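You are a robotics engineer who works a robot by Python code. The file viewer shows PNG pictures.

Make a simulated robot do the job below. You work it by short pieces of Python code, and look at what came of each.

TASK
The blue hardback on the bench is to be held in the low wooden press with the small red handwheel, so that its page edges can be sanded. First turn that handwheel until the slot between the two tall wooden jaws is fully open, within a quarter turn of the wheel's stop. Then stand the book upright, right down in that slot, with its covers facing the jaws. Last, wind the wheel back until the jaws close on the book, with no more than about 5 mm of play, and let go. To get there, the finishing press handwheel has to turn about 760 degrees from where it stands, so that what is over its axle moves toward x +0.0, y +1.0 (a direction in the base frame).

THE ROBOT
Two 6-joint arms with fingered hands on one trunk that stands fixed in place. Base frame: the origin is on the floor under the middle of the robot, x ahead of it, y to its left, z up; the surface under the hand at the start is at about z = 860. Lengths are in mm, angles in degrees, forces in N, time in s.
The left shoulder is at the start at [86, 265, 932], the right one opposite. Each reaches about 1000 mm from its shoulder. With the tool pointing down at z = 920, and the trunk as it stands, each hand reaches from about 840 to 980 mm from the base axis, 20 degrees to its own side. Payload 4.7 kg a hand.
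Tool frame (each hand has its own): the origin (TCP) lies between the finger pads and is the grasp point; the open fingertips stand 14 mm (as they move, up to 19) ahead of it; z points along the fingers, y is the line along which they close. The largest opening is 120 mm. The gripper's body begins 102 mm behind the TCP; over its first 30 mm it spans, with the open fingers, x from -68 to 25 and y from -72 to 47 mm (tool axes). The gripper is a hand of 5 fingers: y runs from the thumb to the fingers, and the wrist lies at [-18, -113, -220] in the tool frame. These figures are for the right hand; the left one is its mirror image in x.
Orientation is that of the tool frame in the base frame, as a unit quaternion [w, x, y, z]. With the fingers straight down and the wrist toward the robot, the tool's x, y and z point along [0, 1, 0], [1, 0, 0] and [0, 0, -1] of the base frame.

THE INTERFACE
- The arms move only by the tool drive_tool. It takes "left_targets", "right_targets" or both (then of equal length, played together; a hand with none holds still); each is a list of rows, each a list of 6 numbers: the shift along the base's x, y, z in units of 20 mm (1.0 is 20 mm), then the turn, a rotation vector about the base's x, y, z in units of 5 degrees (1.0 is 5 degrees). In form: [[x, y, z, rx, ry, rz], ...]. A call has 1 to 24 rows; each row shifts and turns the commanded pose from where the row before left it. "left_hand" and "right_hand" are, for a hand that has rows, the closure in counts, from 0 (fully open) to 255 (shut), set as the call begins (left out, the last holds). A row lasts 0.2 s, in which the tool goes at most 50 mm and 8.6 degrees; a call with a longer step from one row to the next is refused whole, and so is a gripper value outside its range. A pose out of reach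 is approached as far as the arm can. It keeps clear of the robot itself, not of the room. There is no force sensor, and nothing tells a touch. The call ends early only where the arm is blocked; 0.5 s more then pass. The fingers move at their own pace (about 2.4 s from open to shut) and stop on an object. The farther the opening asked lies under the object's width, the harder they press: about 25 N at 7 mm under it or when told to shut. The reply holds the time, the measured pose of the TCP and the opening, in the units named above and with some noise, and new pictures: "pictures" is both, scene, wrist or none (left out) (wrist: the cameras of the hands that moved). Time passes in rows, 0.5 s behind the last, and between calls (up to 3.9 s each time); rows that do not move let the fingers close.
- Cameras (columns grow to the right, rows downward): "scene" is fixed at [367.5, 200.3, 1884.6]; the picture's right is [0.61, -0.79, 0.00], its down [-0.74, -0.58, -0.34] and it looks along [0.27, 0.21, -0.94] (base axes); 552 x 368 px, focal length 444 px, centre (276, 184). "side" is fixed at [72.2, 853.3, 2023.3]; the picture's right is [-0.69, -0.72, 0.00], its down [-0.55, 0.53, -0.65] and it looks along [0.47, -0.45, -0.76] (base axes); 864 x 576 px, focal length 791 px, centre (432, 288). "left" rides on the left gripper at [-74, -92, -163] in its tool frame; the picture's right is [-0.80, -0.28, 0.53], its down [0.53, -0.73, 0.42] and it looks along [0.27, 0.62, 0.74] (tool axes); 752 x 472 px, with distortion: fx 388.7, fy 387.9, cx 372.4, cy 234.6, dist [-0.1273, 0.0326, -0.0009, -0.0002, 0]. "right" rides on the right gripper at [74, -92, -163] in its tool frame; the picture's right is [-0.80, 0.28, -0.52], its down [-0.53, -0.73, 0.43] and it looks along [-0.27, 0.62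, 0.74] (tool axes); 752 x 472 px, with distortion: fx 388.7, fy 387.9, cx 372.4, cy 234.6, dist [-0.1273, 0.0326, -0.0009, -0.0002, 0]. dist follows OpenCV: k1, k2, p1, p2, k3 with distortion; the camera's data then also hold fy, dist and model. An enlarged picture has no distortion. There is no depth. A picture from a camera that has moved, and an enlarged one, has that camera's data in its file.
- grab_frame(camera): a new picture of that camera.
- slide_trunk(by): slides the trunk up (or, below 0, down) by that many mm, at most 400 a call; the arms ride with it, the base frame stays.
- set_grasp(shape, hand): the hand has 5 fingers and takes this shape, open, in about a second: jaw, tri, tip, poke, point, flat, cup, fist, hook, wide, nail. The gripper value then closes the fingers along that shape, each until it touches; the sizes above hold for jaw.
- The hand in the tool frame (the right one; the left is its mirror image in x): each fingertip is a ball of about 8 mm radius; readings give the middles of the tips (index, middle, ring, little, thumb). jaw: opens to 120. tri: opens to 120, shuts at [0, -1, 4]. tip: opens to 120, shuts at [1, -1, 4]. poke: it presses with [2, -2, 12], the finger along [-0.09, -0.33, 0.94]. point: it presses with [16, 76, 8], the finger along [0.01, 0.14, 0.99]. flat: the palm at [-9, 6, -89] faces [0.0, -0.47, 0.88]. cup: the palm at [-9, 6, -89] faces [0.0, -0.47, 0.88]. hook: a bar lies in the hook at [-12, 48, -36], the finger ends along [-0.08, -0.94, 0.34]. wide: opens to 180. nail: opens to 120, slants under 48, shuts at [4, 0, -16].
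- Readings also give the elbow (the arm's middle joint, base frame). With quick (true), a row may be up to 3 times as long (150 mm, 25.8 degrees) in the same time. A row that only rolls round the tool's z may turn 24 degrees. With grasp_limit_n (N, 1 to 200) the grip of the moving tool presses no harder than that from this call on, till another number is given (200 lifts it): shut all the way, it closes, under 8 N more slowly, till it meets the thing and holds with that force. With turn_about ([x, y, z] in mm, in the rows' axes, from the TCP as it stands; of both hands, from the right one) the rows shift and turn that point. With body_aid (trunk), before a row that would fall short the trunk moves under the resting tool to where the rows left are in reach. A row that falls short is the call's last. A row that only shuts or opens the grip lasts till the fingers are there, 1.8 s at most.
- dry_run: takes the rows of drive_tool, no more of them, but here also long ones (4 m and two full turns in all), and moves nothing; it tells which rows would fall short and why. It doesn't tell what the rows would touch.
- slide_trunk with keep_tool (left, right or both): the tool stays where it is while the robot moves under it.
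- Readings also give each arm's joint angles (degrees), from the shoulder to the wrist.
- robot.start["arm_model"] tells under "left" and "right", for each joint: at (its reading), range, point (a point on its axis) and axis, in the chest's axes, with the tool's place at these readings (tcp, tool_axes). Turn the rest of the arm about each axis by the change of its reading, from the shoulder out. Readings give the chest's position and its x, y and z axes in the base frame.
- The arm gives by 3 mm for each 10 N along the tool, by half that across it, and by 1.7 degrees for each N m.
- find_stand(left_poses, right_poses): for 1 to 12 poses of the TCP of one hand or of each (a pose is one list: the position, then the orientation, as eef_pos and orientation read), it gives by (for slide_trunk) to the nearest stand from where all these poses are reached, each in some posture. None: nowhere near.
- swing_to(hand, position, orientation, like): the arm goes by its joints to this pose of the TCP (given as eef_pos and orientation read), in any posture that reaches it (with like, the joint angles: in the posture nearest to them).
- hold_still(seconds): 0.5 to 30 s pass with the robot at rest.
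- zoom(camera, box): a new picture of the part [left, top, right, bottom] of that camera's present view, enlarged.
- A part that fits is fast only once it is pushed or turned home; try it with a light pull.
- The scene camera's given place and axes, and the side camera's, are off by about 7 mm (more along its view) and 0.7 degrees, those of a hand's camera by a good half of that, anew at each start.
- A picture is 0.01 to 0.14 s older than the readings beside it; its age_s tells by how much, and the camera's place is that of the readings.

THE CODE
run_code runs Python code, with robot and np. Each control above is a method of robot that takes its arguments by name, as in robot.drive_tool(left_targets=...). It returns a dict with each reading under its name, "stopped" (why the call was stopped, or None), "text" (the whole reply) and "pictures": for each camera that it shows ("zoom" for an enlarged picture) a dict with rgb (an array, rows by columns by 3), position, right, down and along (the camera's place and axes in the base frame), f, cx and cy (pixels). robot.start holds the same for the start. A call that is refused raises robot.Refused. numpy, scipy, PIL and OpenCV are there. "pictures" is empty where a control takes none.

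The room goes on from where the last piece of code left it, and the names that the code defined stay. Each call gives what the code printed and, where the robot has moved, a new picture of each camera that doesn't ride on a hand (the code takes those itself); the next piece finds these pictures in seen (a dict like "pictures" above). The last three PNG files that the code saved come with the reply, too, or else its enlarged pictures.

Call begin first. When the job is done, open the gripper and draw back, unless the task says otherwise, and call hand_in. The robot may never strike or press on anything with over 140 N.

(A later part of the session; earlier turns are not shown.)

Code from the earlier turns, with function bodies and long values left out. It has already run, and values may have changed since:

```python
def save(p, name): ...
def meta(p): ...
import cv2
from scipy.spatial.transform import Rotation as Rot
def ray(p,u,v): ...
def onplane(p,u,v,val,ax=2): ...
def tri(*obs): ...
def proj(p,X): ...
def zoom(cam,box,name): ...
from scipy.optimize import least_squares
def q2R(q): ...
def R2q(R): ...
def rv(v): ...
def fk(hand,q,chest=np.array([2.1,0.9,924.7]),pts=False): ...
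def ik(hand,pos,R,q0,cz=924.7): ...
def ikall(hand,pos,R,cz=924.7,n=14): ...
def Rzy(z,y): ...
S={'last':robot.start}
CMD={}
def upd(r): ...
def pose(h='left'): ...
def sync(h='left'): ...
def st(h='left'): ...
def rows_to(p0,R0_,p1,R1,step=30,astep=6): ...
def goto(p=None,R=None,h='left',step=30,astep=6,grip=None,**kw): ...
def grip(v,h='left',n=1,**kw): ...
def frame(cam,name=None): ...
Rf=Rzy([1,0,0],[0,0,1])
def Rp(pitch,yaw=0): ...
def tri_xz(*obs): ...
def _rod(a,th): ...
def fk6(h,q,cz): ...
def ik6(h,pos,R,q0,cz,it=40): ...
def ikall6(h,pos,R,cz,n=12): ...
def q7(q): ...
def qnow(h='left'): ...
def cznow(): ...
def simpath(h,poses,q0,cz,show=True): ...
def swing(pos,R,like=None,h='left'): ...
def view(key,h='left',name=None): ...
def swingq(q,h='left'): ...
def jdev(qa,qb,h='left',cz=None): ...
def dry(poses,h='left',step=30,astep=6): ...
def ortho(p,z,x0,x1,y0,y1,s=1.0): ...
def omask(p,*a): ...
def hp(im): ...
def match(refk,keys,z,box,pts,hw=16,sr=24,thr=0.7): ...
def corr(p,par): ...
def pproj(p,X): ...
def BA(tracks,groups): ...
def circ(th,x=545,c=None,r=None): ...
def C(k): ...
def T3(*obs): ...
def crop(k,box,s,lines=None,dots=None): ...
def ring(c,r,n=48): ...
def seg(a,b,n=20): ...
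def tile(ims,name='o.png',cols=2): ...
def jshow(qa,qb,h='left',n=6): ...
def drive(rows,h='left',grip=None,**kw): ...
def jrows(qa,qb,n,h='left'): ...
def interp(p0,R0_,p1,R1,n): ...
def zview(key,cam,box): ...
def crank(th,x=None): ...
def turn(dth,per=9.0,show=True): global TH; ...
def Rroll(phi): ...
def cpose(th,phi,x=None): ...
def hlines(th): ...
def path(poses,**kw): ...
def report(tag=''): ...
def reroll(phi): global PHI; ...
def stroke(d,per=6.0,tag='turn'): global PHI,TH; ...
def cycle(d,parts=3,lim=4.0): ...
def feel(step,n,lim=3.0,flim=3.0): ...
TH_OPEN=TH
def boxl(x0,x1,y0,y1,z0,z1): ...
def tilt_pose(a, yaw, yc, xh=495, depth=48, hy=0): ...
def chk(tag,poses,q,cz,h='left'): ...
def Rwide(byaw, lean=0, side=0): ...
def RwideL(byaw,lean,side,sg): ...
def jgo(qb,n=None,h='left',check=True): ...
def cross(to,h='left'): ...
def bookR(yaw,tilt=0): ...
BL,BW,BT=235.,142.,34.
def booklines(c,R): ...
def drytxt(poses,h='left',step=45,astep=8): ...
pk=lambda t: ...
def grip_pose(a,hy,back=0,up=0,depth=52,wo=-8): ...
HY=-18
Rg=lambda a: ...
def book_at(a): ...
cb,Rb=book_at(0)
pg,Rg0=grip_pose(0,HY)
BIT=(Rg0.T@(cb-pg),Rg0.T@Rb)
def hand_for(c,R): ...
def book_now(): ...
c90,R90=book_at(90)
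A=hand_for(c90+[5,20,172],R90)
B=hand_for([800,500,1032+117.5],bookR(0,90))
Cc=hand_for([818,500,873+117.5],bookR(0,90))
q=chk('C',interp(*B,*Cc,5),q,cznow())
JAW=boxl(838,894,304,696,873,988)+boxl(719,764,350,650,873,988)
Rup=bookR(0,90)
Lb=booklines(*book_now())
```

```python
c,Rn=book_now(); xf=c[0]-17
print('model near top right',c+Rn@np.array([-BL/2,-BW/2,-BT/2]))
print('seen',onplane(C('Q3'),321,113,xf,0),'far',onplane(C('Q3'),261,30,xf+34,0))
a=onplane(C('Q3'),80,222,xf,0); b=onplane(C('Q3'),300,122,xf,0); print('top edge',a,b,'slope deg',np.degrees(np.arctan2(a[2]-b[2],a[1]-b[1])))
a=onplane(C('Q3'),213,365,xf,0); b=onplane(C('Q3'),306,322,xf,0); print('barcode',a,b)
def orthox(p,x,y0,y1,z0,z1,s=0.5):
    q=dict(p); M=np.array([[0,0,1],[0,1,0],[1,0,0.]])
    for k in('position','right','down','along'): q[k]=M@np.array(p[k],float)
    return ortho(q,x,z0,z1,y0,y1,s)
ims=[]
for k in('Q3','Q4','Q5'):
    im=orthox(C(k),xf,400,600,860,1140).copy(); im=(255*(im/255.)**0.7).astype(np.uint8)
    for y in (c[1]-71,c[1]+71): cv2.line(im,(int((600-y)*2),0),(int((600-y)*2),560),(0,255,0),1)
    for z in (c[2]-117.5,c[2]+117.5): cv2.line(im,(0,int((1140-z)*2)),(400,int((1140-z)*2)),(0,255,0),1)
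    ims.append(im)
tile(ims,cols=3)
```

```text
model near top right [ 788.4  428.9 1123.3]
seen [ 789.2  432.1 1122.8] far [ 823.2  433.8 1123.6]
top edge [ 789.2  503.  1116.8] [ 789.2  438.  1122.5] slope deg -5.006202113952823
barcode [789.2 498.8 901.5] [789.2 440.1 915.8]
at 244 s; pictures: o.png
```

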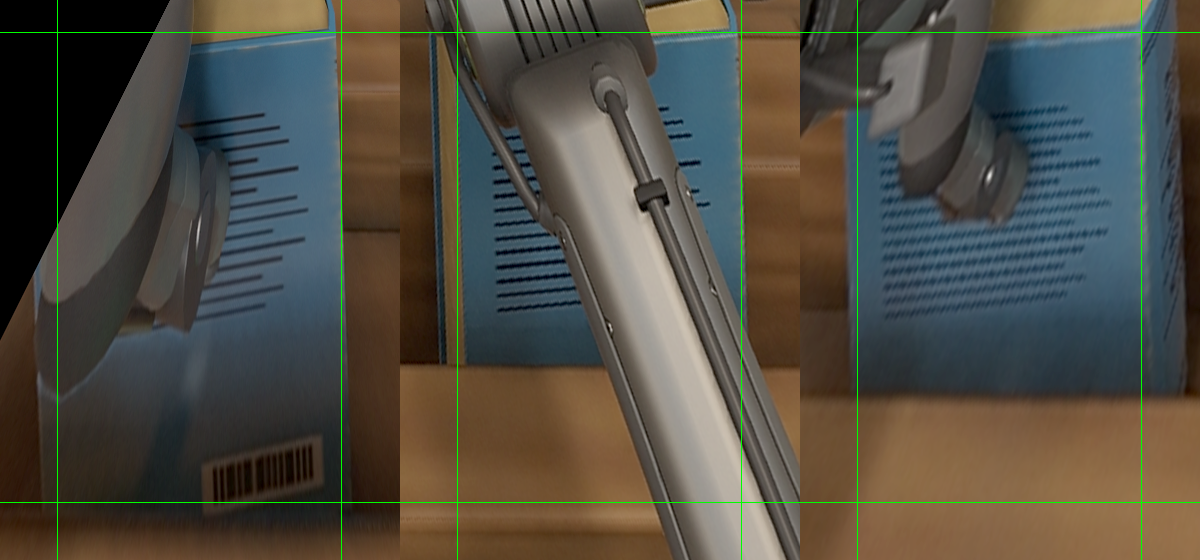

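```python
def rp(k,u,v): return pproj(C(k),np.array([xf,600-u/2,1140-v/2]))[0]
def fitbook(c0,R0_,corners,edges,feats,flines=()):
    cams={k:C(k) for k in {o[0] for o in corners}|{o[0] for o in edges}|{k for f in feats for k in f}|{o[0] for o in flines}}
    def hit(k,uv,c,R,d):   # ray onto the book plane z_book=d
        o,dr=ray(cams[k],*uv); o=R.T@(o-c); dr=R.T@dr; return o+dr*(d-o[2])/dr[2]
    def f(x):
        c=c0+x[:3]; R=rv(x[3:])@R0_; r=[]
        for k,uv,P in corners: r+=list((hit(k,uv,c,R,P[2])-P)[:2])
        for k,uv,d,ax,val in edges: r.append(hit(k,uv,c,R,d)[ax]-val)
        for ft in feats:
            H=np.array([hit(k,uv,c,R,-BT/2)[:2] for k,uv in ft.items()]); r+=list((H-H.mean(0)).ravel())
        for k,a,b in flines: r.append(hit(k,a,c,R,-BT/2)[0]-hit(k,b,c,R,-BT/2)[0])
        return np.r_[r,x*0.05]
    s=least_squares(f,np.zeros(6)); print('shift',s.x[:3],'rot',s.x[3:],'res',s.fun[:-6]); return c0+s.x[:3],rv(s.x[3:])@R0_
TRc=np.array([-BL/2,-BW/2,-BT/2])
cf,Rfit=fitbook(c,Rn,
  [('Q3',rp('Q3',334,35),TRc),('Q4',rp('Q4',336,33),TRc),('Q5',rp('Q5',341,33),TRc)],
  [('Q3',rp('Q3',195,47),-BT/2,0,-BL/2),('Q3',rp('Q3',38,330),-BT/2,1,BW/2),('Q3',rp('Q3',42,500),-BT/2,1,BW/2),('Q5',rp('Q5',46,130),-BT/2,1,BW/2),('Q5',rp('Q5',52,380),-BT/2,1,BW/2),('Q4',rp('Q4',65,355),-BT/2,1,BW/2),('Q4',rp('Q4',58,140),-BT/2,1,BW/2),('Q4',rp('Q4',346,330),-BT/2,1,-BW/2)],
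  [{'Q3':rp('Q3',308,209),'Q5':rp('Q5',310,203)},{'Q3':rp('Q3',265,115),'Q5':rp('Q5',268,108)},{'Q4':rp('Q4',98,311),'Q5':rp('Q5',85,318)},{'Q3':rp('Q3',266,306),'Q5':rp('Q5',266,294)}],
  [('Q5',rp('Q5',85,318),rp('Q5',266,294)),('Q3',rp('Q3',203,465),rp('Q3',321,436))])
print(cf,np.degrees(Rot.from_matrix(Rfit@Rup.T).as_rotvec()))
Lb=booklines(cf,Rfit)
tile([crop('Q3',[0,0,752,472],1,Lb),crop('Q4',[200,50,650,480],1.5,Lb),crop('Q5',[130,40,400,300],2.4,Lb)])
```

```text
shift [-3.4 -0.2 -5.1] rot [-1.8  1.1  2.9] res [ 1.   0.6 -0.7 -0.6  0.3 -1.1 -0.6  1.  -0.3 -0.2 -1.3  1.1  0.9 -0.   1.2  0.7 -1.2 -0.7  1.5  0.9 -1.5 -0.9  0.3  0.5 -0.3 -0.5  1.4  0.7 -1.4 -0.7  0.9
  0.4]
[ 802.8  499.8 1000.9] [-1.7  0.9  2.6]
at 244 s; pictures: o.png
```

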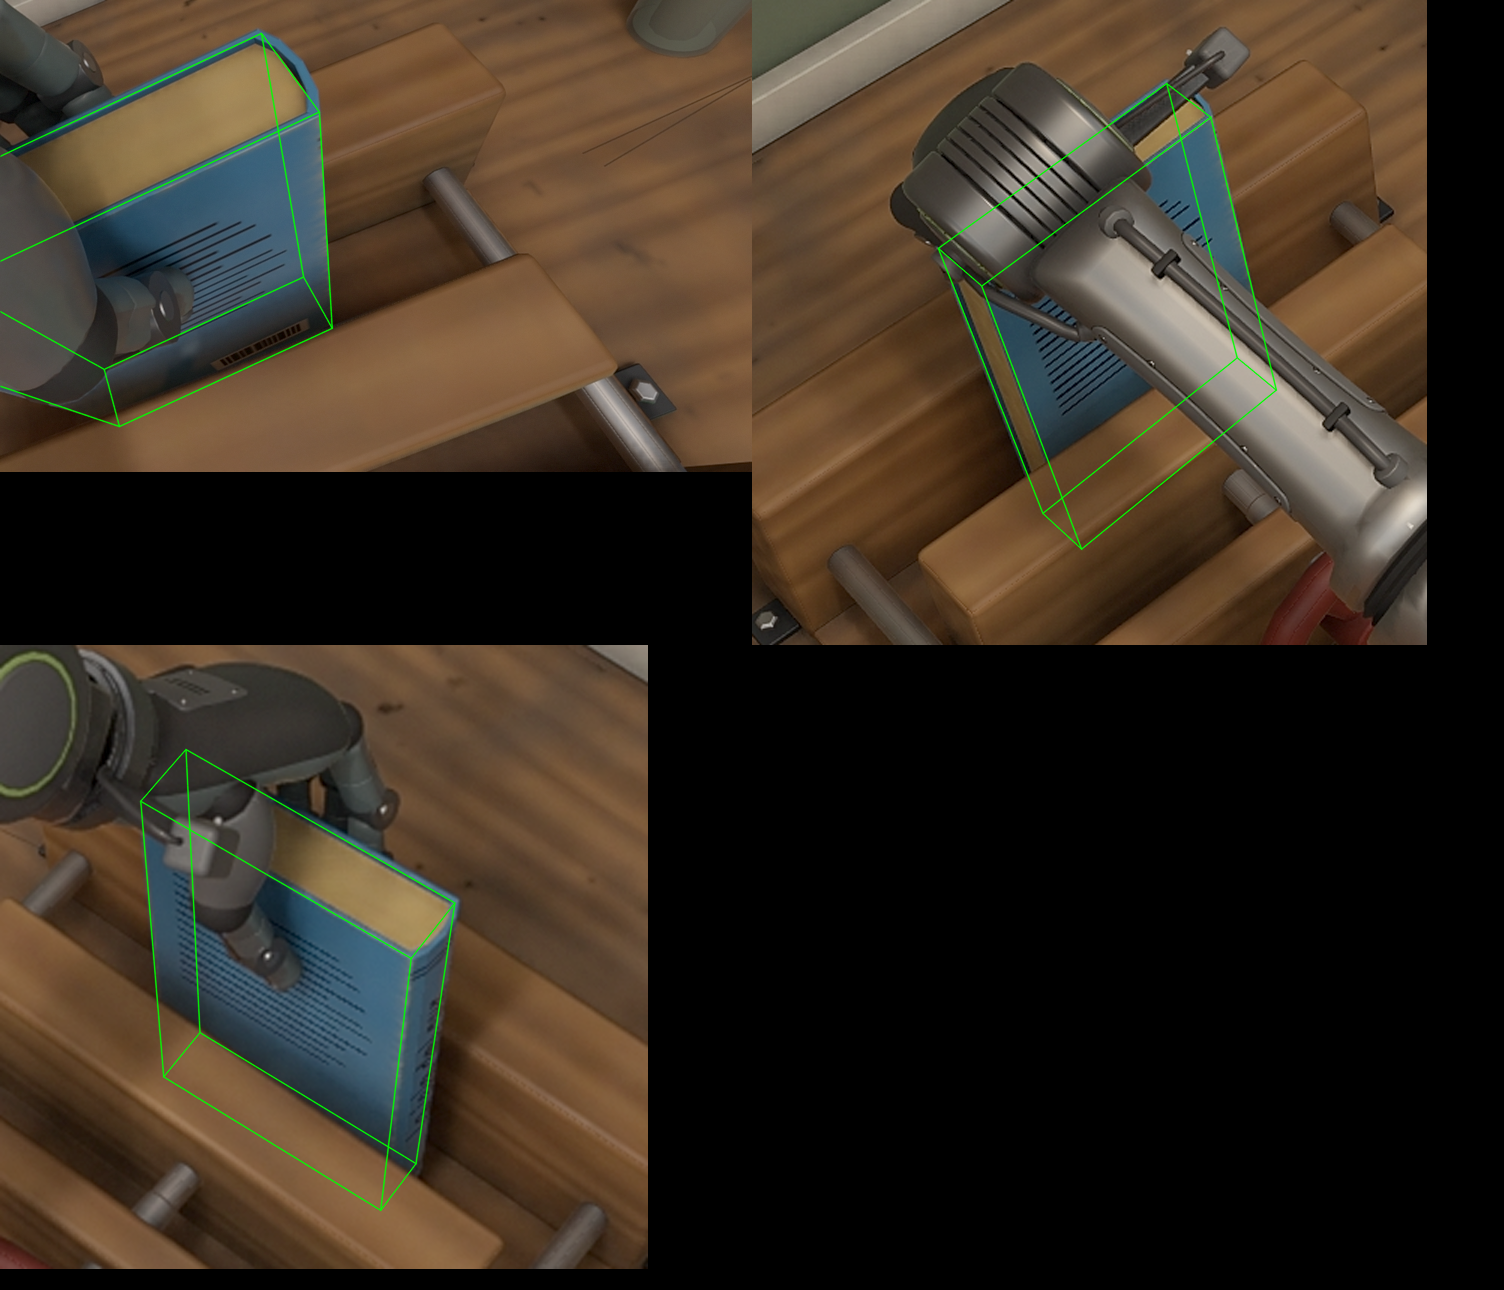

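```python
p,R=pose(); BIT=(R.T@(cf-p),R.T@Rfit)
CMD['left']=(CMD['left'][0]+[0,0,1.2],CMD['left'][1])
goto(*hand_for([815,500,882+117.5],Rup),step=3,astep=0.8); st()
for zb in (879,876,874,872,870,868):
    r=goto(*hand_for([815,500,zb+117.5],Rup),step=1.5); e=pose()[0]-CMD['left'][0]
    print(zb,'err',e,'rerr',np.degrees(Rot.from_matrix(pose()[1]@CMD['left'][1].T).as_rotvec()),np.array(r['left_fingertips'])[[0,1,4]].tolist())
    if e[2]>3.2: break
zview('Q3','left',[330,170,720,470]); zview('Q4','side',[130,200,400,480]); zview('Q5','scene',[200,0,400,190])
Lb=booklines(*book_now()); print(book_now()[0])
tile([crop('Q3',[0,0,752,472],1,Lb),crop('Q4',[200,50,650,480],1.5,Lb),crop('Q5',[130,40,400,300],2.4,Lb)])
```

```text
t=245.7 left p=[ 815.5  489.3 1069.9] z=[0.005, -0.279, -0.96] y=[0.998, -0.054, 0.021] gap=28.3 q=[ 44.2  41.2  57.4  56.1 -71.1  -6.8] chest=1399.6 err=[-1.1 -0.6 -0. ] rerr=[ 0.  -0.1 -0.2]
879 err [-2.1 -0.4  0.3] rerr [ 0.2 -0.1 -0.2] [[-6.5, 23.8, 4.0], [12.7, 24.6, 5.5], [-0.1, -24.1, 2.3]]
876 err [-0.4 -0.6  1.1] rerr [ 0.2 -0.2 -0.1] [[-6.5, 23.8, 4.0], [12.7, 24.6, 5.5], [-0.1, -24.1, 2.3]]
874 err [ 0.  -0.6  2.9] rerr [ 0.4 -0.3 -0.1] [[-6.5, 23.8, 4.0], [12.7, 24.6, 5.5], [-0.1, -24.1, 2.3]]
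872 err [-0.5 -0.6  4.7] rerr [ 0.3 -0.3  0. ] [[-6.5, 23.8, 4.0], [12.7, 24.6, 5.5], [-0.1, -24.1, 2.3]]
[814.9 499.7 994.2]
at 248 s; pictures: scene, side, o.png
```

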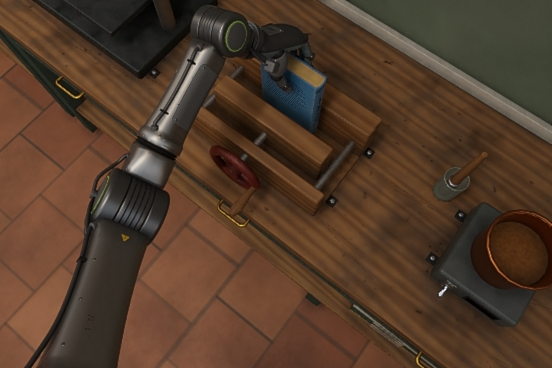

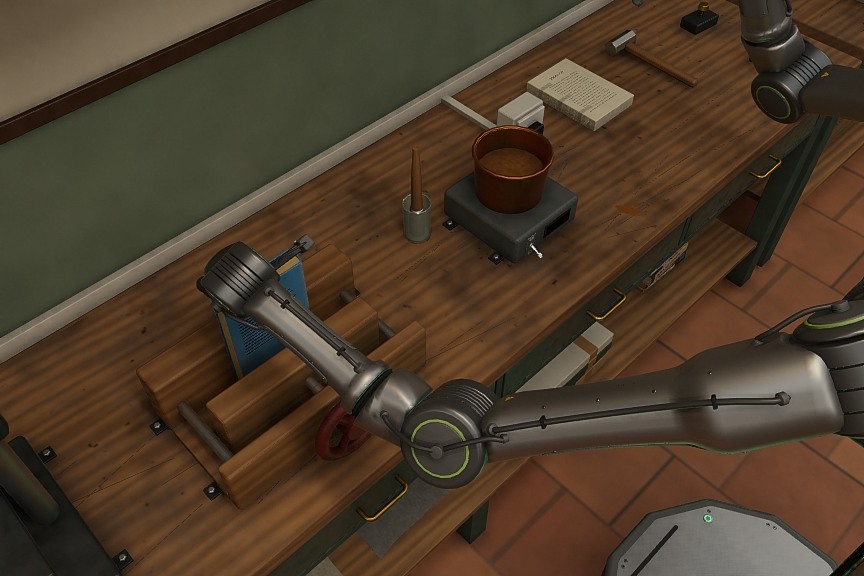

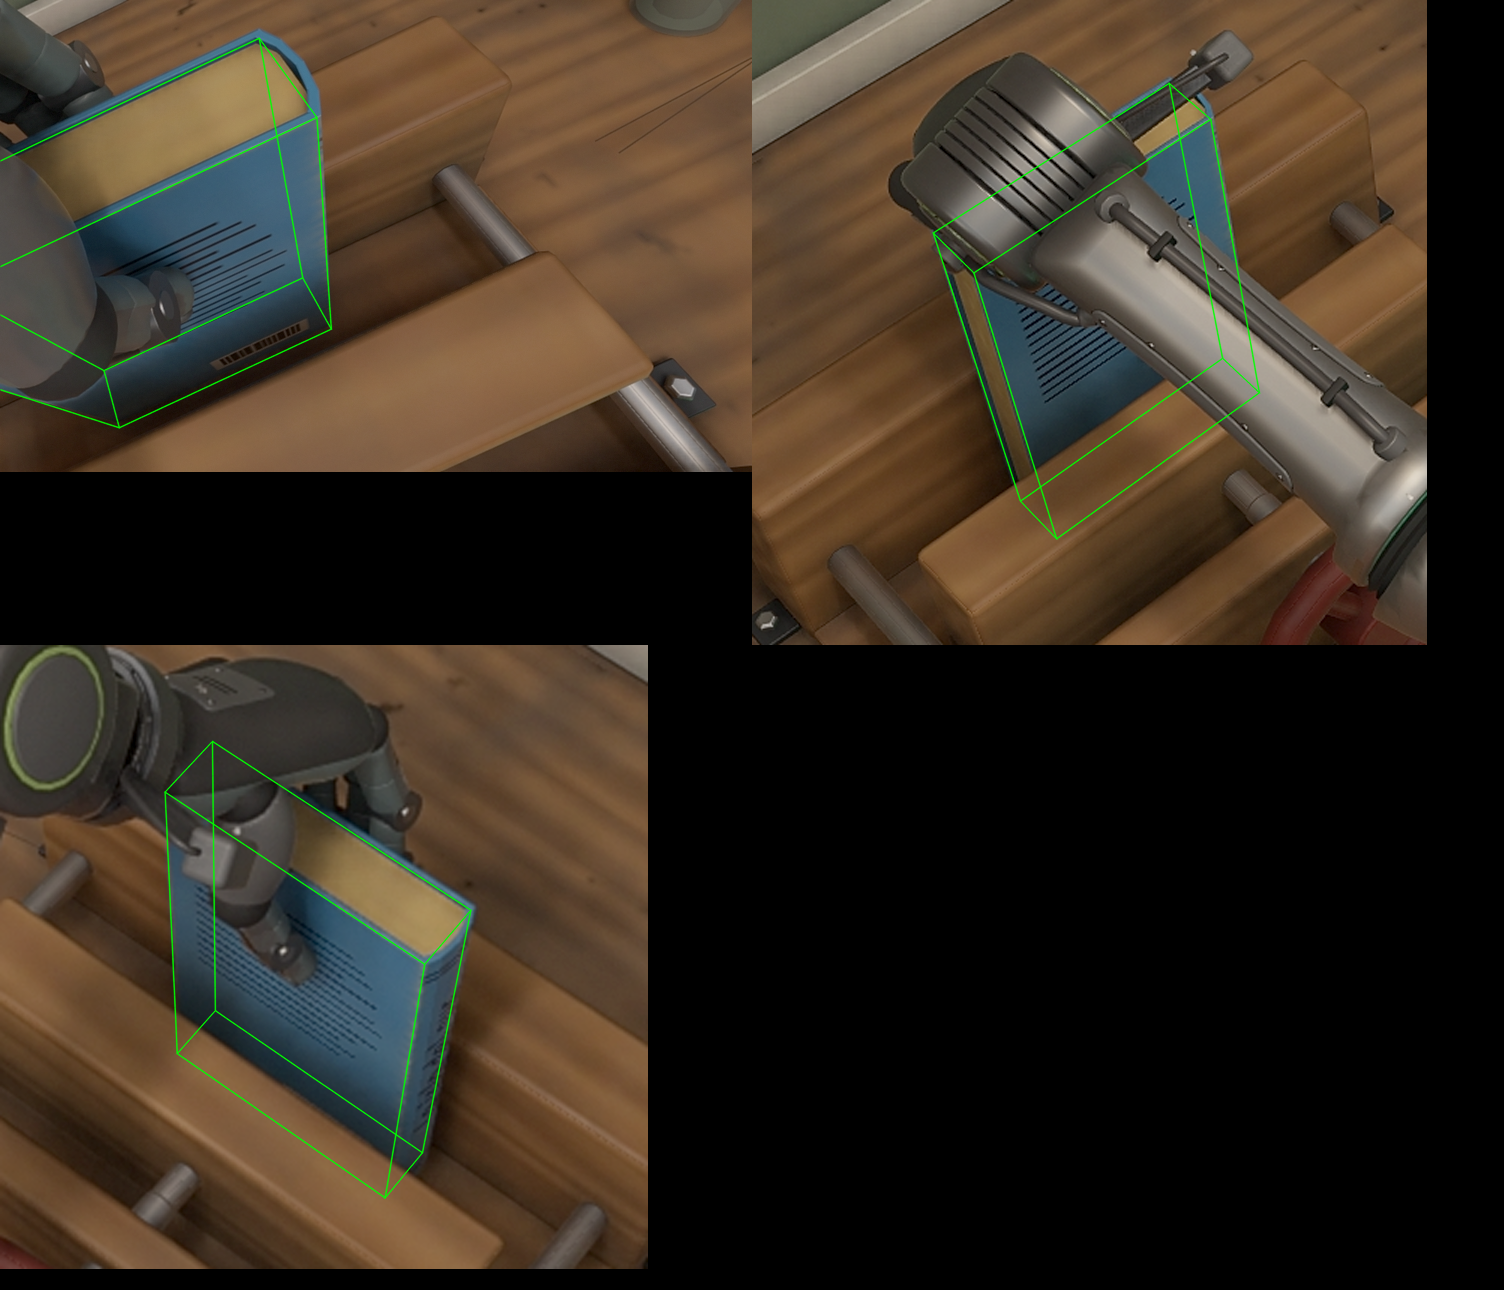

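```python
goto(*hand_for([815,500,874.5+117.5],Rup),step=1.5); st()
for g in (185,165,110):
    r=grip(g,n=2); print(g,r['left_finger_gap'],np.array(r['left_fingertips'])[[0,1,4]].tolist())
st()
zview('Q3','left',[330,170,720,470])
p,R=CMD['left']; goto(p+[0,0,130],R,step=12); st()
zview('Q6','left',[330,170,720,470]); zview('Q4','side',[130,200,400,480]); zview('Q5','scene',[200,0,400,190])
Lb=booklines(np.array([815,500,993.]),Rup)
tile([crop('Q3',[0,0,752,472],1,Lb),crop('Q6',[0,0,752,472],1,Lb),crop('Q4',[200,50,650,480],1.3,Lb),crop('Q5',[130,40,400,300],2.1,Lb)])
```

```text
t=248.7 left p=[ 816.6  489.3 1064.6] z=[0.006, -0.275, -0.961] y=[0.998, -0.054, 0.022] gap=28.4 q=[ 44.2  40.9  56.5  55.9 -70.3  -7.5] chest=1398.9 err=[ 0.  -0.6  2.2] rerr=[ 0.3 -0.2 -0.2]
185 32.3 [[-6.2, 24.7, 3.8], [14.3, 24.0, 4.6], [-0.2, -27.4, 3.8]]
165 41.5 [[-7.7, 29.8, 5.4], [13.6, 28.9, 4.8], [0.3, -31.0, 4.2]]
110 68.2 [[-7.1, 42.5, 4.7], [14.3, 41.5, 5.2], [0.1, -44.2, 3.9]]
t=253.5 left p=[ 814.8  490.6 1062.3] z=[0.008, -0.276, -0.961] y=[0.998, -0.054, 0.023] gap=68.2 q=[ 44.   40.8  56.3  55.9 -70.1  -7.7] chest=1398.9 err=[-1.8  0.7 -0.1] rerr=[ 0.2 -0.2 -0.1]
t=256.2 left p=[ 815.8  490.7 1191.8] z=[0.008, -0.276, -0.961] y=[0.998, -0.054, 0.023] gap=68.3 q=[ 51.1  45.9  61.8  56.9 -81.1  -0.6] chest=1398.9 err=[-0.8  0.8 -0.6] rerr=[ 0.2 -0.2 -0.1]
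at 256 s; pictures: scene, side, o.png
```

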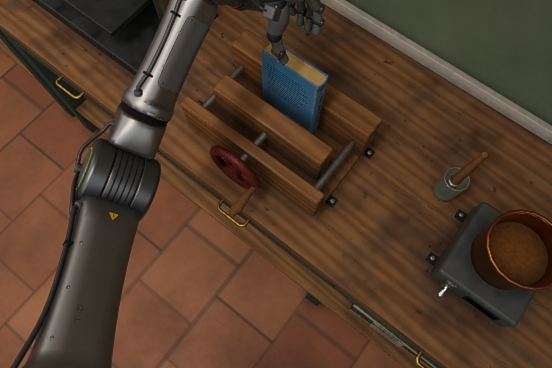

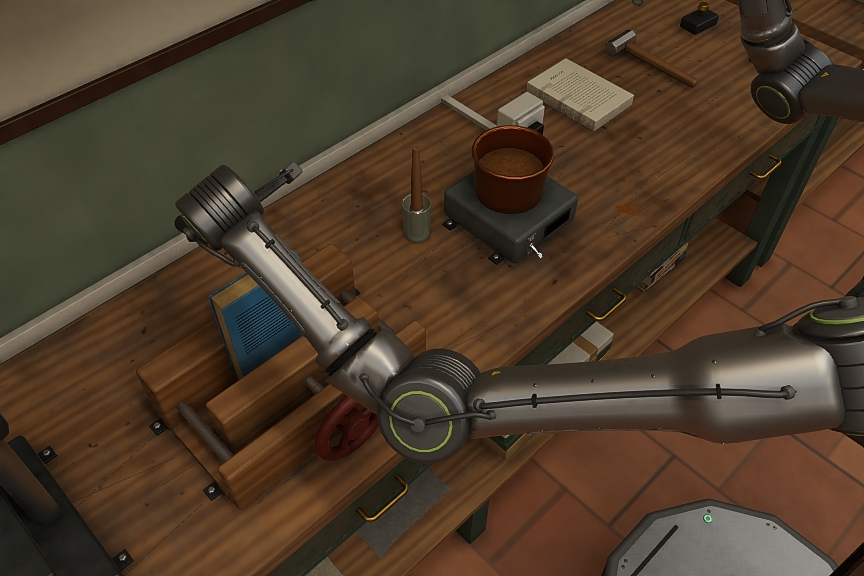

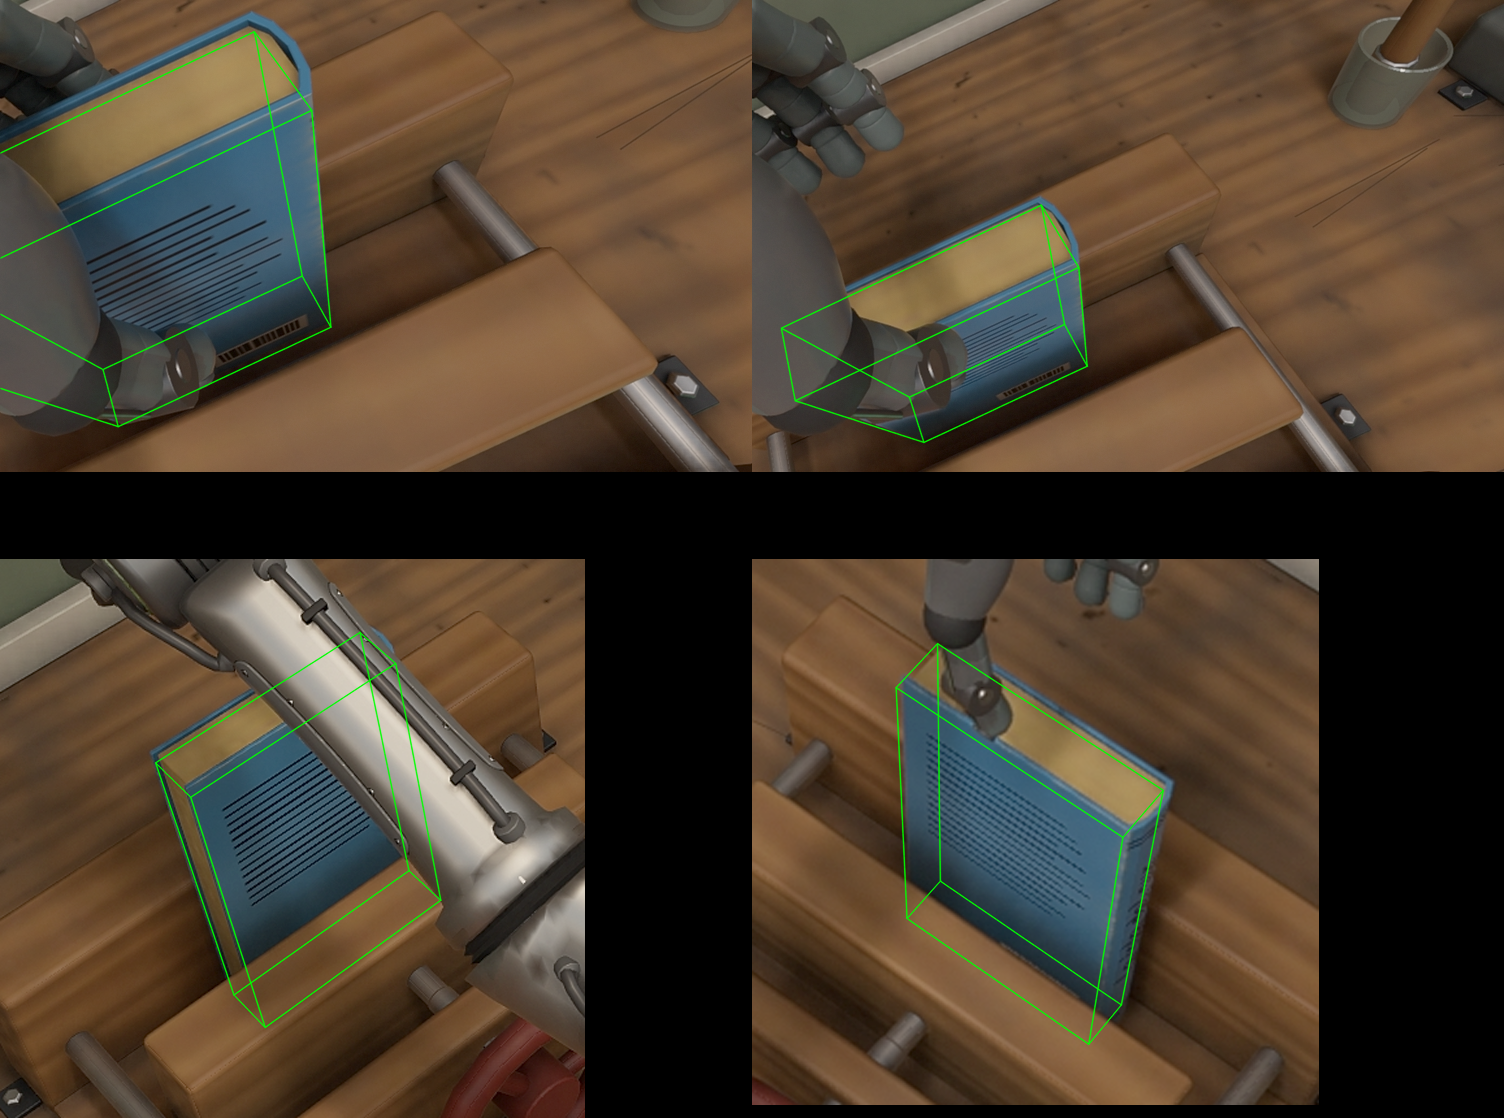

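```python
p,R=CMD['left']; goto(p+[-20,0,50],R,step=15); grip(160); st()
qX=np.array([15,55,118,50,-35,0.]); qY=qX.copy(); qY[4]=25; qZ=np.array([-24.4,25.2,107.2,24.5,44.7,-0.6])
jshow(qnow(),qX); jshow(qX,qY,n=4); jshow(qY,qZ)
```

```text
t=259.7 left p=[ 796.7  491.1 1242.4] z=[0.008, -0.276, -0.961] y=[0.998, -0.054, 0.023] gap=44.6 q=[ 52.1  49.1  67.5  59.1 -86.1   4. ] chest=1398.9 err=[ 0.1  1.2 -0. ] rerr=[ 0.2 -0.2 -0.1]
(19, 18, array([ 680.9,  389.9, 1232.5]), array([ 792.2,  495.5, 1251.8]))
   [ 789.8  488.6 1250.6] [0.01, -0.27, -0.96] elbow [ 394.   537.7 1288.4] wrist [ 674.5  571.9 1454.3]
   [ 791.7  495.5 1237.5] [0.19, -0.18, -0.97] elbow [ 360.8  555.7 1255.5] wrist [ 641.6  561.5 1424.3]
   [ 783.1  489.3 1232.7] [0.35, -0.11, -0.93] elbow [ 323.6  572.1 1227.5] wrist [ 604.   546.9 1395.1]
   [ 762.6  468.9 1234.2] [0.5, -0.07, -0.86] elbow [ 283.   586.7 1204.7] wrist [ 561.6  528.9 1367.3]
   [ 729.   434.9 1240.8] [0.64, -0.08, -0.77] elbow [ 239.9  599.5 1187.5] wrist [ 514.2  508.2 1341.9]
   [ 680.9  389.9 1251.8] [0.74, -0.14, -0.66] elbow [ 195.2  610.3 1176.1] wrist [ 462.1  485.8 1319.9]
(33, 0, array([ 601.1,  358.4, 1251.8]), array([ 684.1,  389.9, 1484.8]))
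   [ 680.9  389.9 1251.8] [0.74, -0.14, -0.66] elbow [ 195.2  610.3 1176.1] wrist [ 462.1  485.8 1319.9]
   [ 680.4  368.1 1335.1] [0.88, -0.28, -0.37] elbow [ 195.2  610.3 1176.1] wrist [ 462.1  485.8 1319.9]
   [ 652.7  358.7 1416. ] [0.92, -0.38, -0.04] elbow [ 195.2  610.3 1176.1] wrist [ 462.1  485.8 1319.9]
   [ 601.1  362.6 1484.8] [0.85, -0.44, 0.29] elbow [ 195.2  610.3 1176.1] wrist [ 462.1  485.8 1319.9]
(50, 0, array([ 456.4,  362.6, 1080.8]), array([ 603.3,  436.1, 1484.8]))
   [ 601.1  362.6 1484.8] [0.85, -0.44, 0.29] elbow [ 195.2  610.3 1176.1] wrist [ 462.1  485.8 1319.9]
   [ 601.6  388.5 1400.9] [0.9, -0.36, 0.26] elbow [ 150.8  587.2 1127.9] wrist [ 443.8  490.5 1238.4]
   [ 586.7  409.9 1315.3] [0.94, -0.27, 0.21] elbow [  98.1  558.6 1088.7] wrist [ 410.7  490.5 1159.5]
   [ 556.6  425.6 1231.4] [0.97, -0.18, 0.15] elbow [  39.6  524.6 1060.1] wrist [ 363.8  484.9 1086.3]
   [ 512.5  434.4 1152.2] [0.99, -0.08, 0.08] elbow [ -21.9  485.3 1043.4] wrist [ 304.8  472.9 1021.3]
   [ 456.4  435.6 1080.8] [1.0, 0.0, 0.0] elbow [ -83.1  441.  1038.9] wrist [236.3 454.2 967. ]
at 260 s; pictures: scene, side
```

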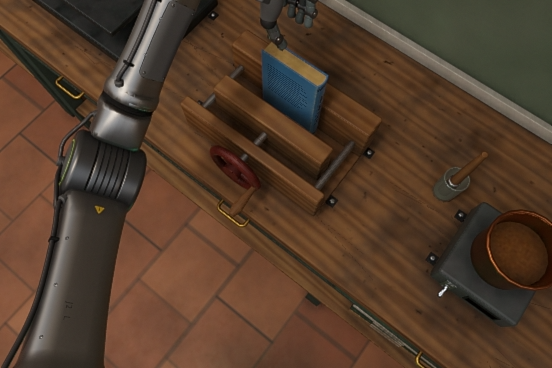

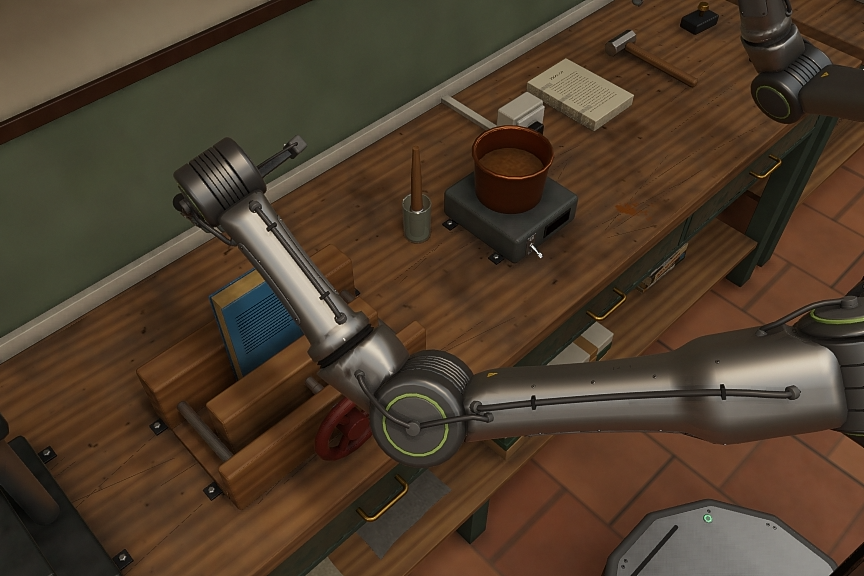

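```python
jgo(qX); cross(25); jgo(qZ)
r=upd(robot.slide_trunk(by=-135)); sync(); sync('right')
TH=TH_OPEN; PHI=0
goto(cpose(TH,0,470)[0],Rf,step=15); st()
zview('G','left',[300,250,560,450]); zview('S2','side',[130,230,450,520]); zview('C2','scene',[200,20,400,190])
Lb=booklines(np.array([819,500,993.]),Rup)
tile([crop('G',[0,0,752,472],1,hlines(TH)),crop('S2',[0,0,864,576],1,Lb),crop('C2',[0,0,552,368],1.5,Lb)])
```

```text
t=262.5 left p=[ 686.2  392.4 1245.4] z=[0.734, -0.145, -0.664] y=[0.559, -0.427, 0.711] gap=44.6 q=[ 15.   55.1 117.9  50.2 -35.   -0.3] chest=1399.3 err=[-1.6  0.1  1.8] rerr=[ 0.1 -0.1 -0.1]
t=264.7 left p=[ 673.5  363.1 1376.5] z=[0.918, -0.35, -0.188] y=[0.087, -0.285, 0.955] gap=44.6 q=[ 14.9  54.9 117.6  59.5  -2.9  -9.6] chest=1399.3 err=[ 1.  -0.4 -1.7] rerr=[-0.1  0.2 -0. ]
t=266.4 left p=[ 617.1  381.9 1479.6] z=[0.881, -0.374, 0.289] y=[-0.336, -0.064, 0.94] gap=44.6 q=[ 14.7  55.  118.   59.9  24.9 -10. ] chest=1399.3 err=[-0.5 -0.1 -1. ] rerr=[-0.  -0.   0.2]
t=271.1 left p=[ 463.6  437.9 1074.8] z=[1.0, 0.004, 0.0] y=[0.0, -0.012, 1.0] gap=44.6 q=[-23.8  25.3 106.3  24.3  45.2  -0.3] chest=1398.5 err=[ 0.3 -0.2 -0.1] rerr=[ 0.1 -0.1 -0.2]
t=274.1 left p=[471.2 434.5 939.1] z=[1.0, 0.004, -0.004] y=[0.004, 0.0, 1.0] gap=44.6 q=[-22.6  24.3 105.2  23.7  44.7   0.3] chest=1269.3 err=[ 1.2 -1.3 -2.2] rerr=[0.  0.2 0.2]
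at 274 s; pictures: scene, side, o.png
```

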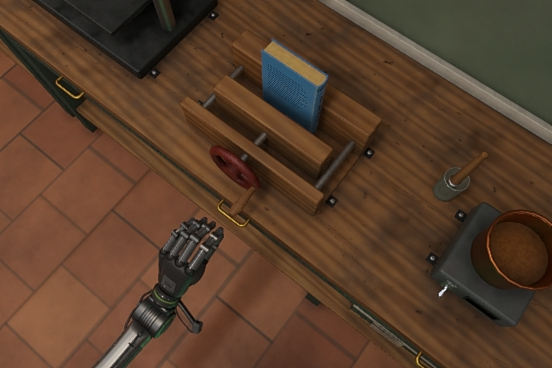

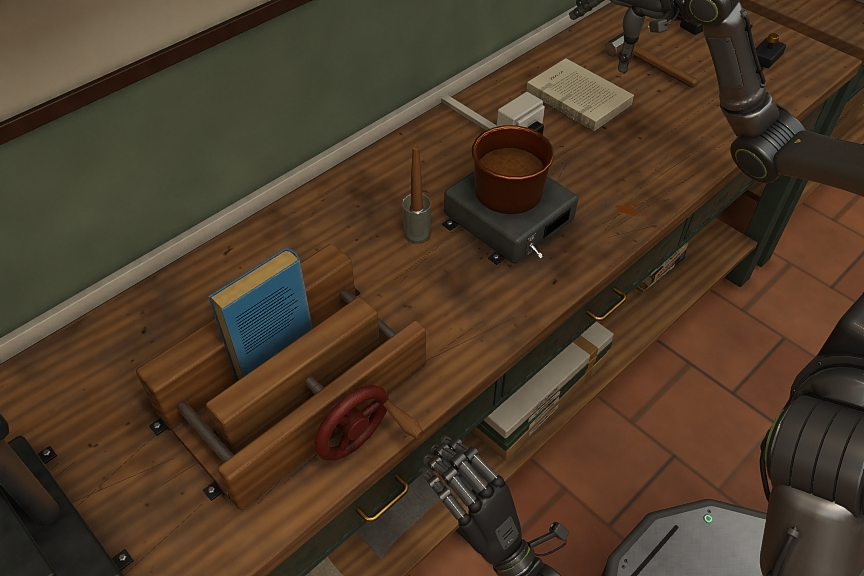

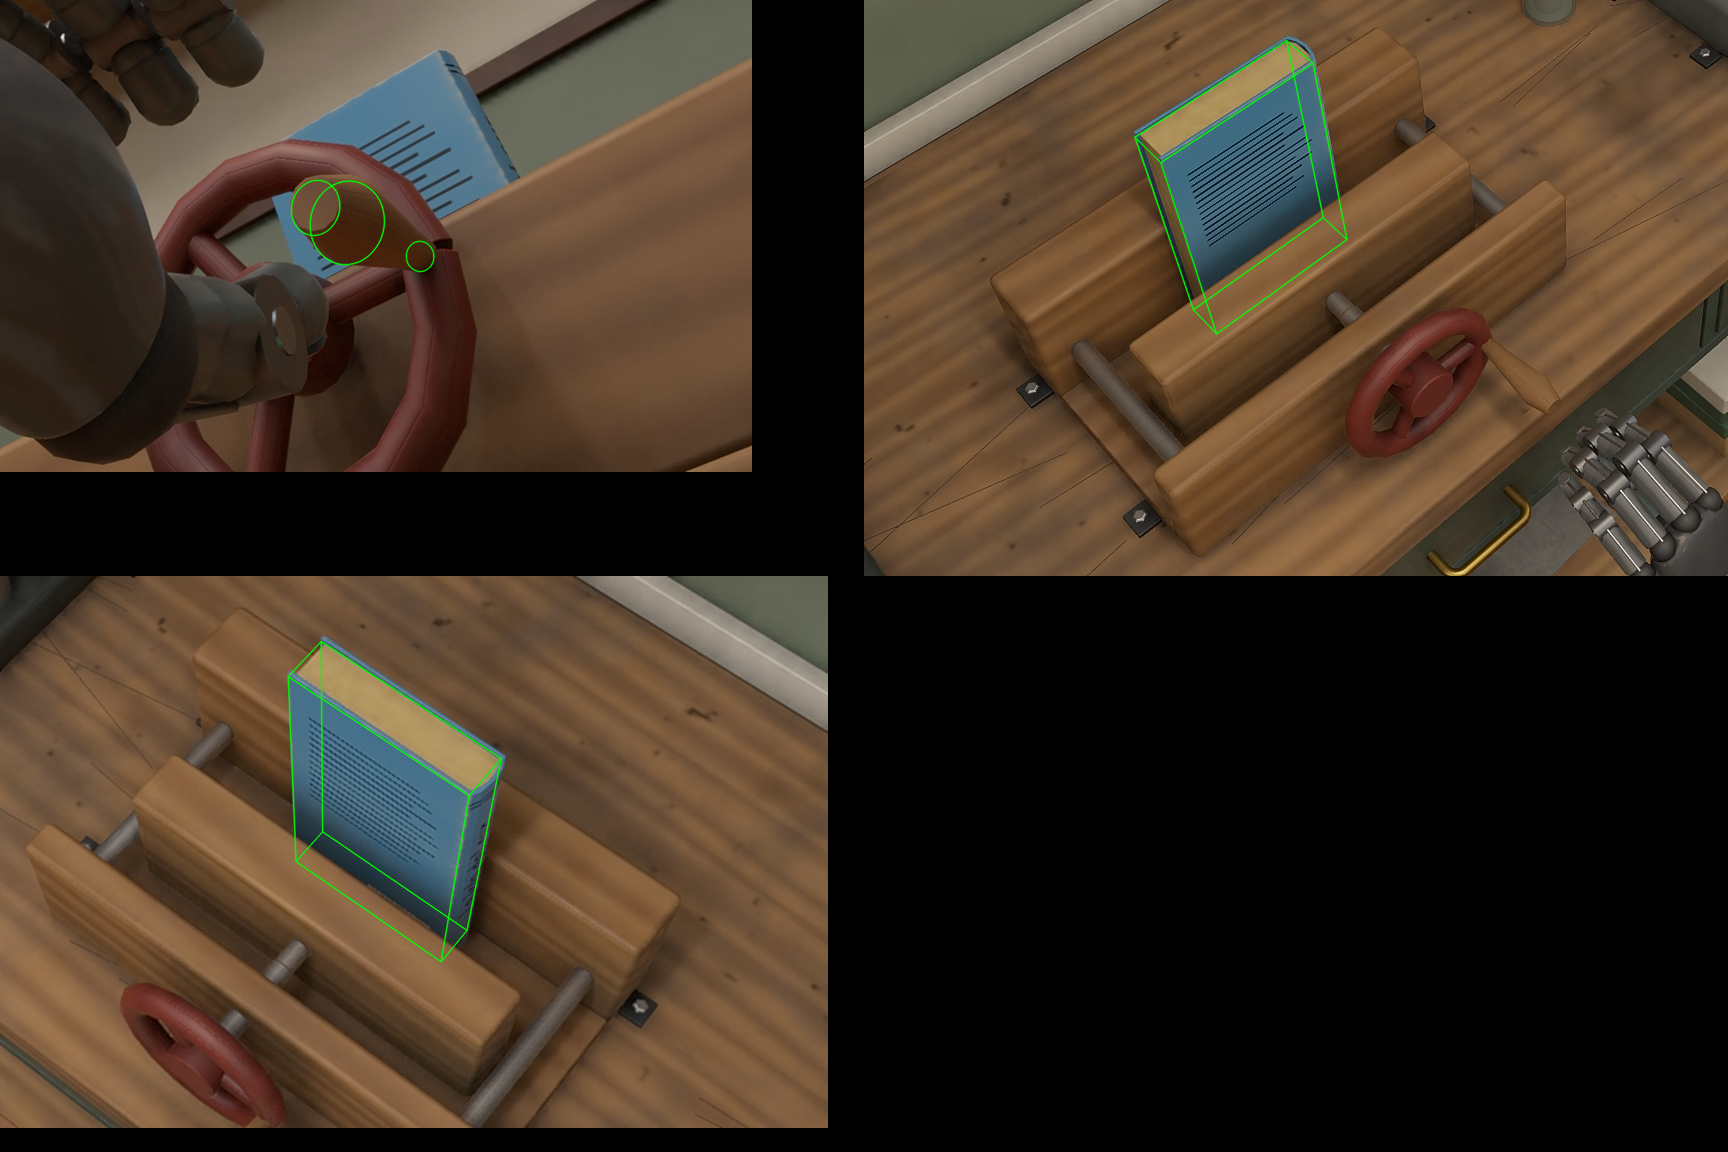

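```python
def resync(n=4,h='left'):
    P=[];Rs=[]
    for i in range(n):
        drive([[0]*6],h); p,R=pose(h); P.append(p); Rs.append(R)
    CMD[h]=(np.mean(P,0),Rot.from_matrix(Rs).mean().as_matrix()); print('resync',np.array(P).std(0))
resync(3)
goto(*cpose(TH,0,500),step=12); st()
goto(*cpose(TH,0),step=8); report('open')
ims=[]
for k in range(2):
    if not cycle(-120): break
    zview('G','left',[270,230,520,430]); ims.append(crop('G',[150,80,550,400],1.8,hlines(TH)))
tile(ims)
```

```text
resync [0.1 0.  0. ]
t=276.2 left p=[500.6 437.6 942. ] z=[1.0, -0.005, -0.003] y=[0.003, 0.001, 1.0] gap=44.6 q=[-19.   24.7 103.2  24.   43.1   0.6] chest=1269.3 err=[0.6 1.8 0.7] rerr=[-0.1  0.2 -0.3]
open   turned  759.0 phi=   0 ex= -0.0 rad=  0.5 tan=  0.1 rerr=[-0.1  0.2 -0.3] gap=44.6 [-7.2 29.8  4.8] [13.3 30.9  4.2] [  0.3 -31.8   3.6]
shut   turned  759.0 phi=  60 ex=  0.8 rad= -0.7 tan=  1.0 rerr=[-0.1 -0.4 -0.2] gap=17.9 [-7.8 19.2  5.2] [12.7 17.   4.5] [ -0.1 -17.2   3.3]
turn   turned  719.0 phi=  20 ex=  1.4 rad= -0.4 tan=  2.6 rerr=[-0.3 -0.3 -0. ] gap=17.3 [-8.6 18.6  4.8] [13.9 16.7  4.3] [ -1.3 -17.2   2.7]
turn   turned  679.0 phi= -20 ex=  1.1 rad=  1.2 tan= -0.8 rerr=[-0.4 -0.  -0.3] gap=17.4 [-8.5 19.3  5.4] [13.2 17.   4.2] [ -0.4 -16.5   3.7]
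turn   turned  639.0 phi= -60 ex=  0.9 rad=  2.5 tan= -0.1 rerr=[-0.5  0.3 -0.1] gap=17.4 [-8.5 19.3  5.4] [13.2 17.   4.2] [ -0.4 -16.5   3.7]
shut   turned  639.0 phi=  60 ex= -0.5 rad=  1.2 tan= -1.4 rerr=[-0.4 -0.2 -0. ] gap=17.0 [-7.8 14.2  4.9] [12.8 15.   4.1] [  0.3 -21.6   2.2]
turn   turned  599.0 phi=  20 ex=  0.5 rad=  1.1 tan= -1.1 rerr=[-0.4 -0.1 -0.2] gap=15.3 [-7.8 14.2  4.9] [13.4 14.   4.8] [  0.3 -21.6   2.2]
turn   turned  559.0 phi= -20 ex=  0.4 rad=  1.4 tan=  2.0 rerr=[-0.5 -0.  -0.2] gap=15.3 [-7.8 14.2  4.9] [13.4 14.   4.8] [ -1.5 -20.7   2.9]
turn   turned  519.0 phi= -60 ex= -0.4 rad=  0.7 tan=  2.4 rerr=[-0.6  0.2  0. ] gap=15.3 [-7.8 14.2  4.9] [13.4 14.   4.8] [ -1.5 -20.7   2.9]
at 303 s; pictures: scene, side, o.png
```

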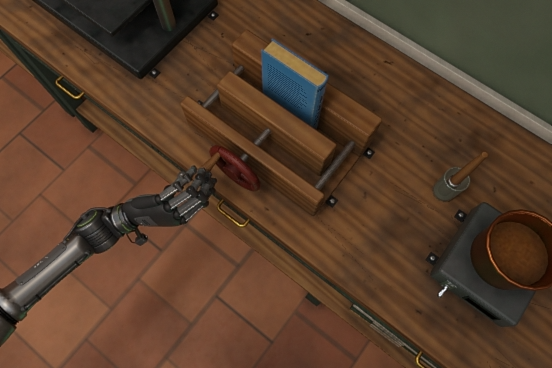

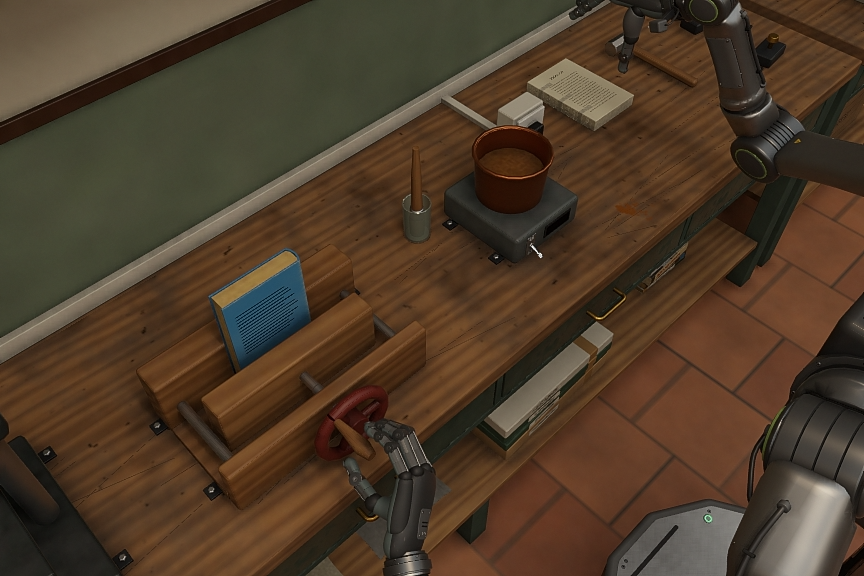

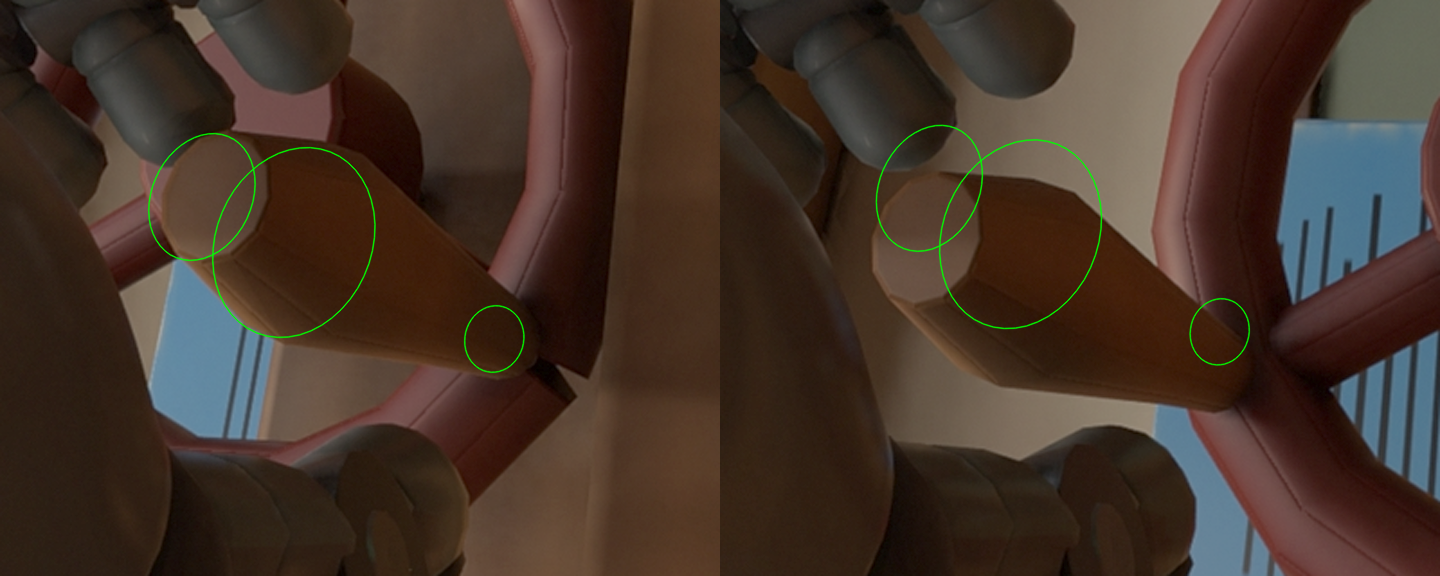

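```python
TH+=5.0; goto(*cpose(TH,PHI))
ims=[]
for d in (-120,-120,-80):
    if not cycle(d,lim=4.5): break
    zview('G','left',[270,230,520,430]); ims.append(crop('G',[150,80,550,400],1.6,hlines(TH)))
zview('S2','side',[170,230,400,440]); ims.append(crop('S2',[100,0,800,560],0.9))
tile(ims)
```

```text
shut   turned  524.0 phi=  60 ex= -0.4 rad=  0.4 tan=  0.7 rerr=[-0.3 -0.1 -0. ] gap=16.0 [-7.  17.4  5.5] [12.9 14.7  5.1] [ -1.  -20.    3.3]
turn   turned  484.0 phi=  20 ex=  0.2 rad= -0.6 tan=  1.3 rerr=[-0.6 -0.3 -0.3] gap=15.8 [-8.4 17.4  4.8] [12.7 16.   5.9] [ -0.8 -18.4   3.5]
turn   turned  444.0 phi= -20 ex=  0.0 rad= -0.9 tan=  1.9 rerr=[-0.2 -0.1 -0.2] gap=15.4 [-8.4 17.4  4.8] [12.7 16.   5.9] [ -0.8 -18.4   3.5]
turn   turned  404.0 phi= -60 ex=  0.3 rad= -1.3 tan=  1.9 rerr=[-0.3  0.1 -0. ] gap=14.0 [-7.9 17.2  6.4] [14.  15.4  4.6] [ -0.4 -16.8   3.1]
shut   turned  404.0 phi=  60 ex=  0.8 rad= -0.9 tan=  0.1 rerr=[-0.3 -0.1 -0.1] gap=18.8 [-7.8 16.4  4.6] [14.  16.3  4.1] [  0.2 -19.1   2.6]
turn   turned  364.0 phi=  20 ex=  0.8 rad=  0.9 tan=  0.3 rerr=[-0.7 -0.3 -0.2] gap=17.6 [-7.8 16.4  4.6] [13.3 16.4  3.8] [ -1.3 -18.4   3.4]
turn   turned  324.0 phi= -20 ex=  0.7 rad= -0.0 tan=  0.1 rerr=[-0.4 -0.1 -0. ] gap=17.5 [-7.8 16.4  4.6] [13.3 16.4  3.8] [ -1.3 -18.4   3.4]
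turn   turned  284.0 phi= -60 ex=  0.7 rad=  1.1 tan= -0.7 rerr=[-0.8  0.  -0.2] gap=17.3 [-7.8 16.4  4.6] [13.3 16.4  3.8] [ -0.2 -17.6   3.8]
shut   turned  284.0 phi=  60 ex=  1.2 rad= -1.1 tan= -0.8 rerr=[-0.5 -0.  -0. ] gap=15.8 [-6.6 15.5  4.7] [13.3 17.2  4. ] [  0.4 -19.5   2.8]
turn   turned  257.3 phi=  33 ex=  1.5 rad=  0.1 tan= -0.3 rerr=[-1.  -0.2 -0.3] gap=14.4 [-7.2 13.7  4.7] [12.9 16.1  4.8] [ -1.4 -18.9   3.8]
turn   turned  230.7 phi=   7 ex=  1.1 rad= -0.5 tan=  1.7 rerr=[-0.7 -0.2 -0.3] gap=14.4 [-7.2 13.7  4.7] [12.9 16.1  4.8] [ -1.4 -18.9   3.8]
turn   turned  204.0 phi= -20 ex=  0.4 rad=  0.4 tan=  3.0 rerr=[-0.8  0.2 -0.2] gap=13.1 [-7.3 15.4  5.6] [12.9 16.1  4.8] [ -1.4 -18.9   3.8]
at 341 s; pictures: scene, side, o.png
```

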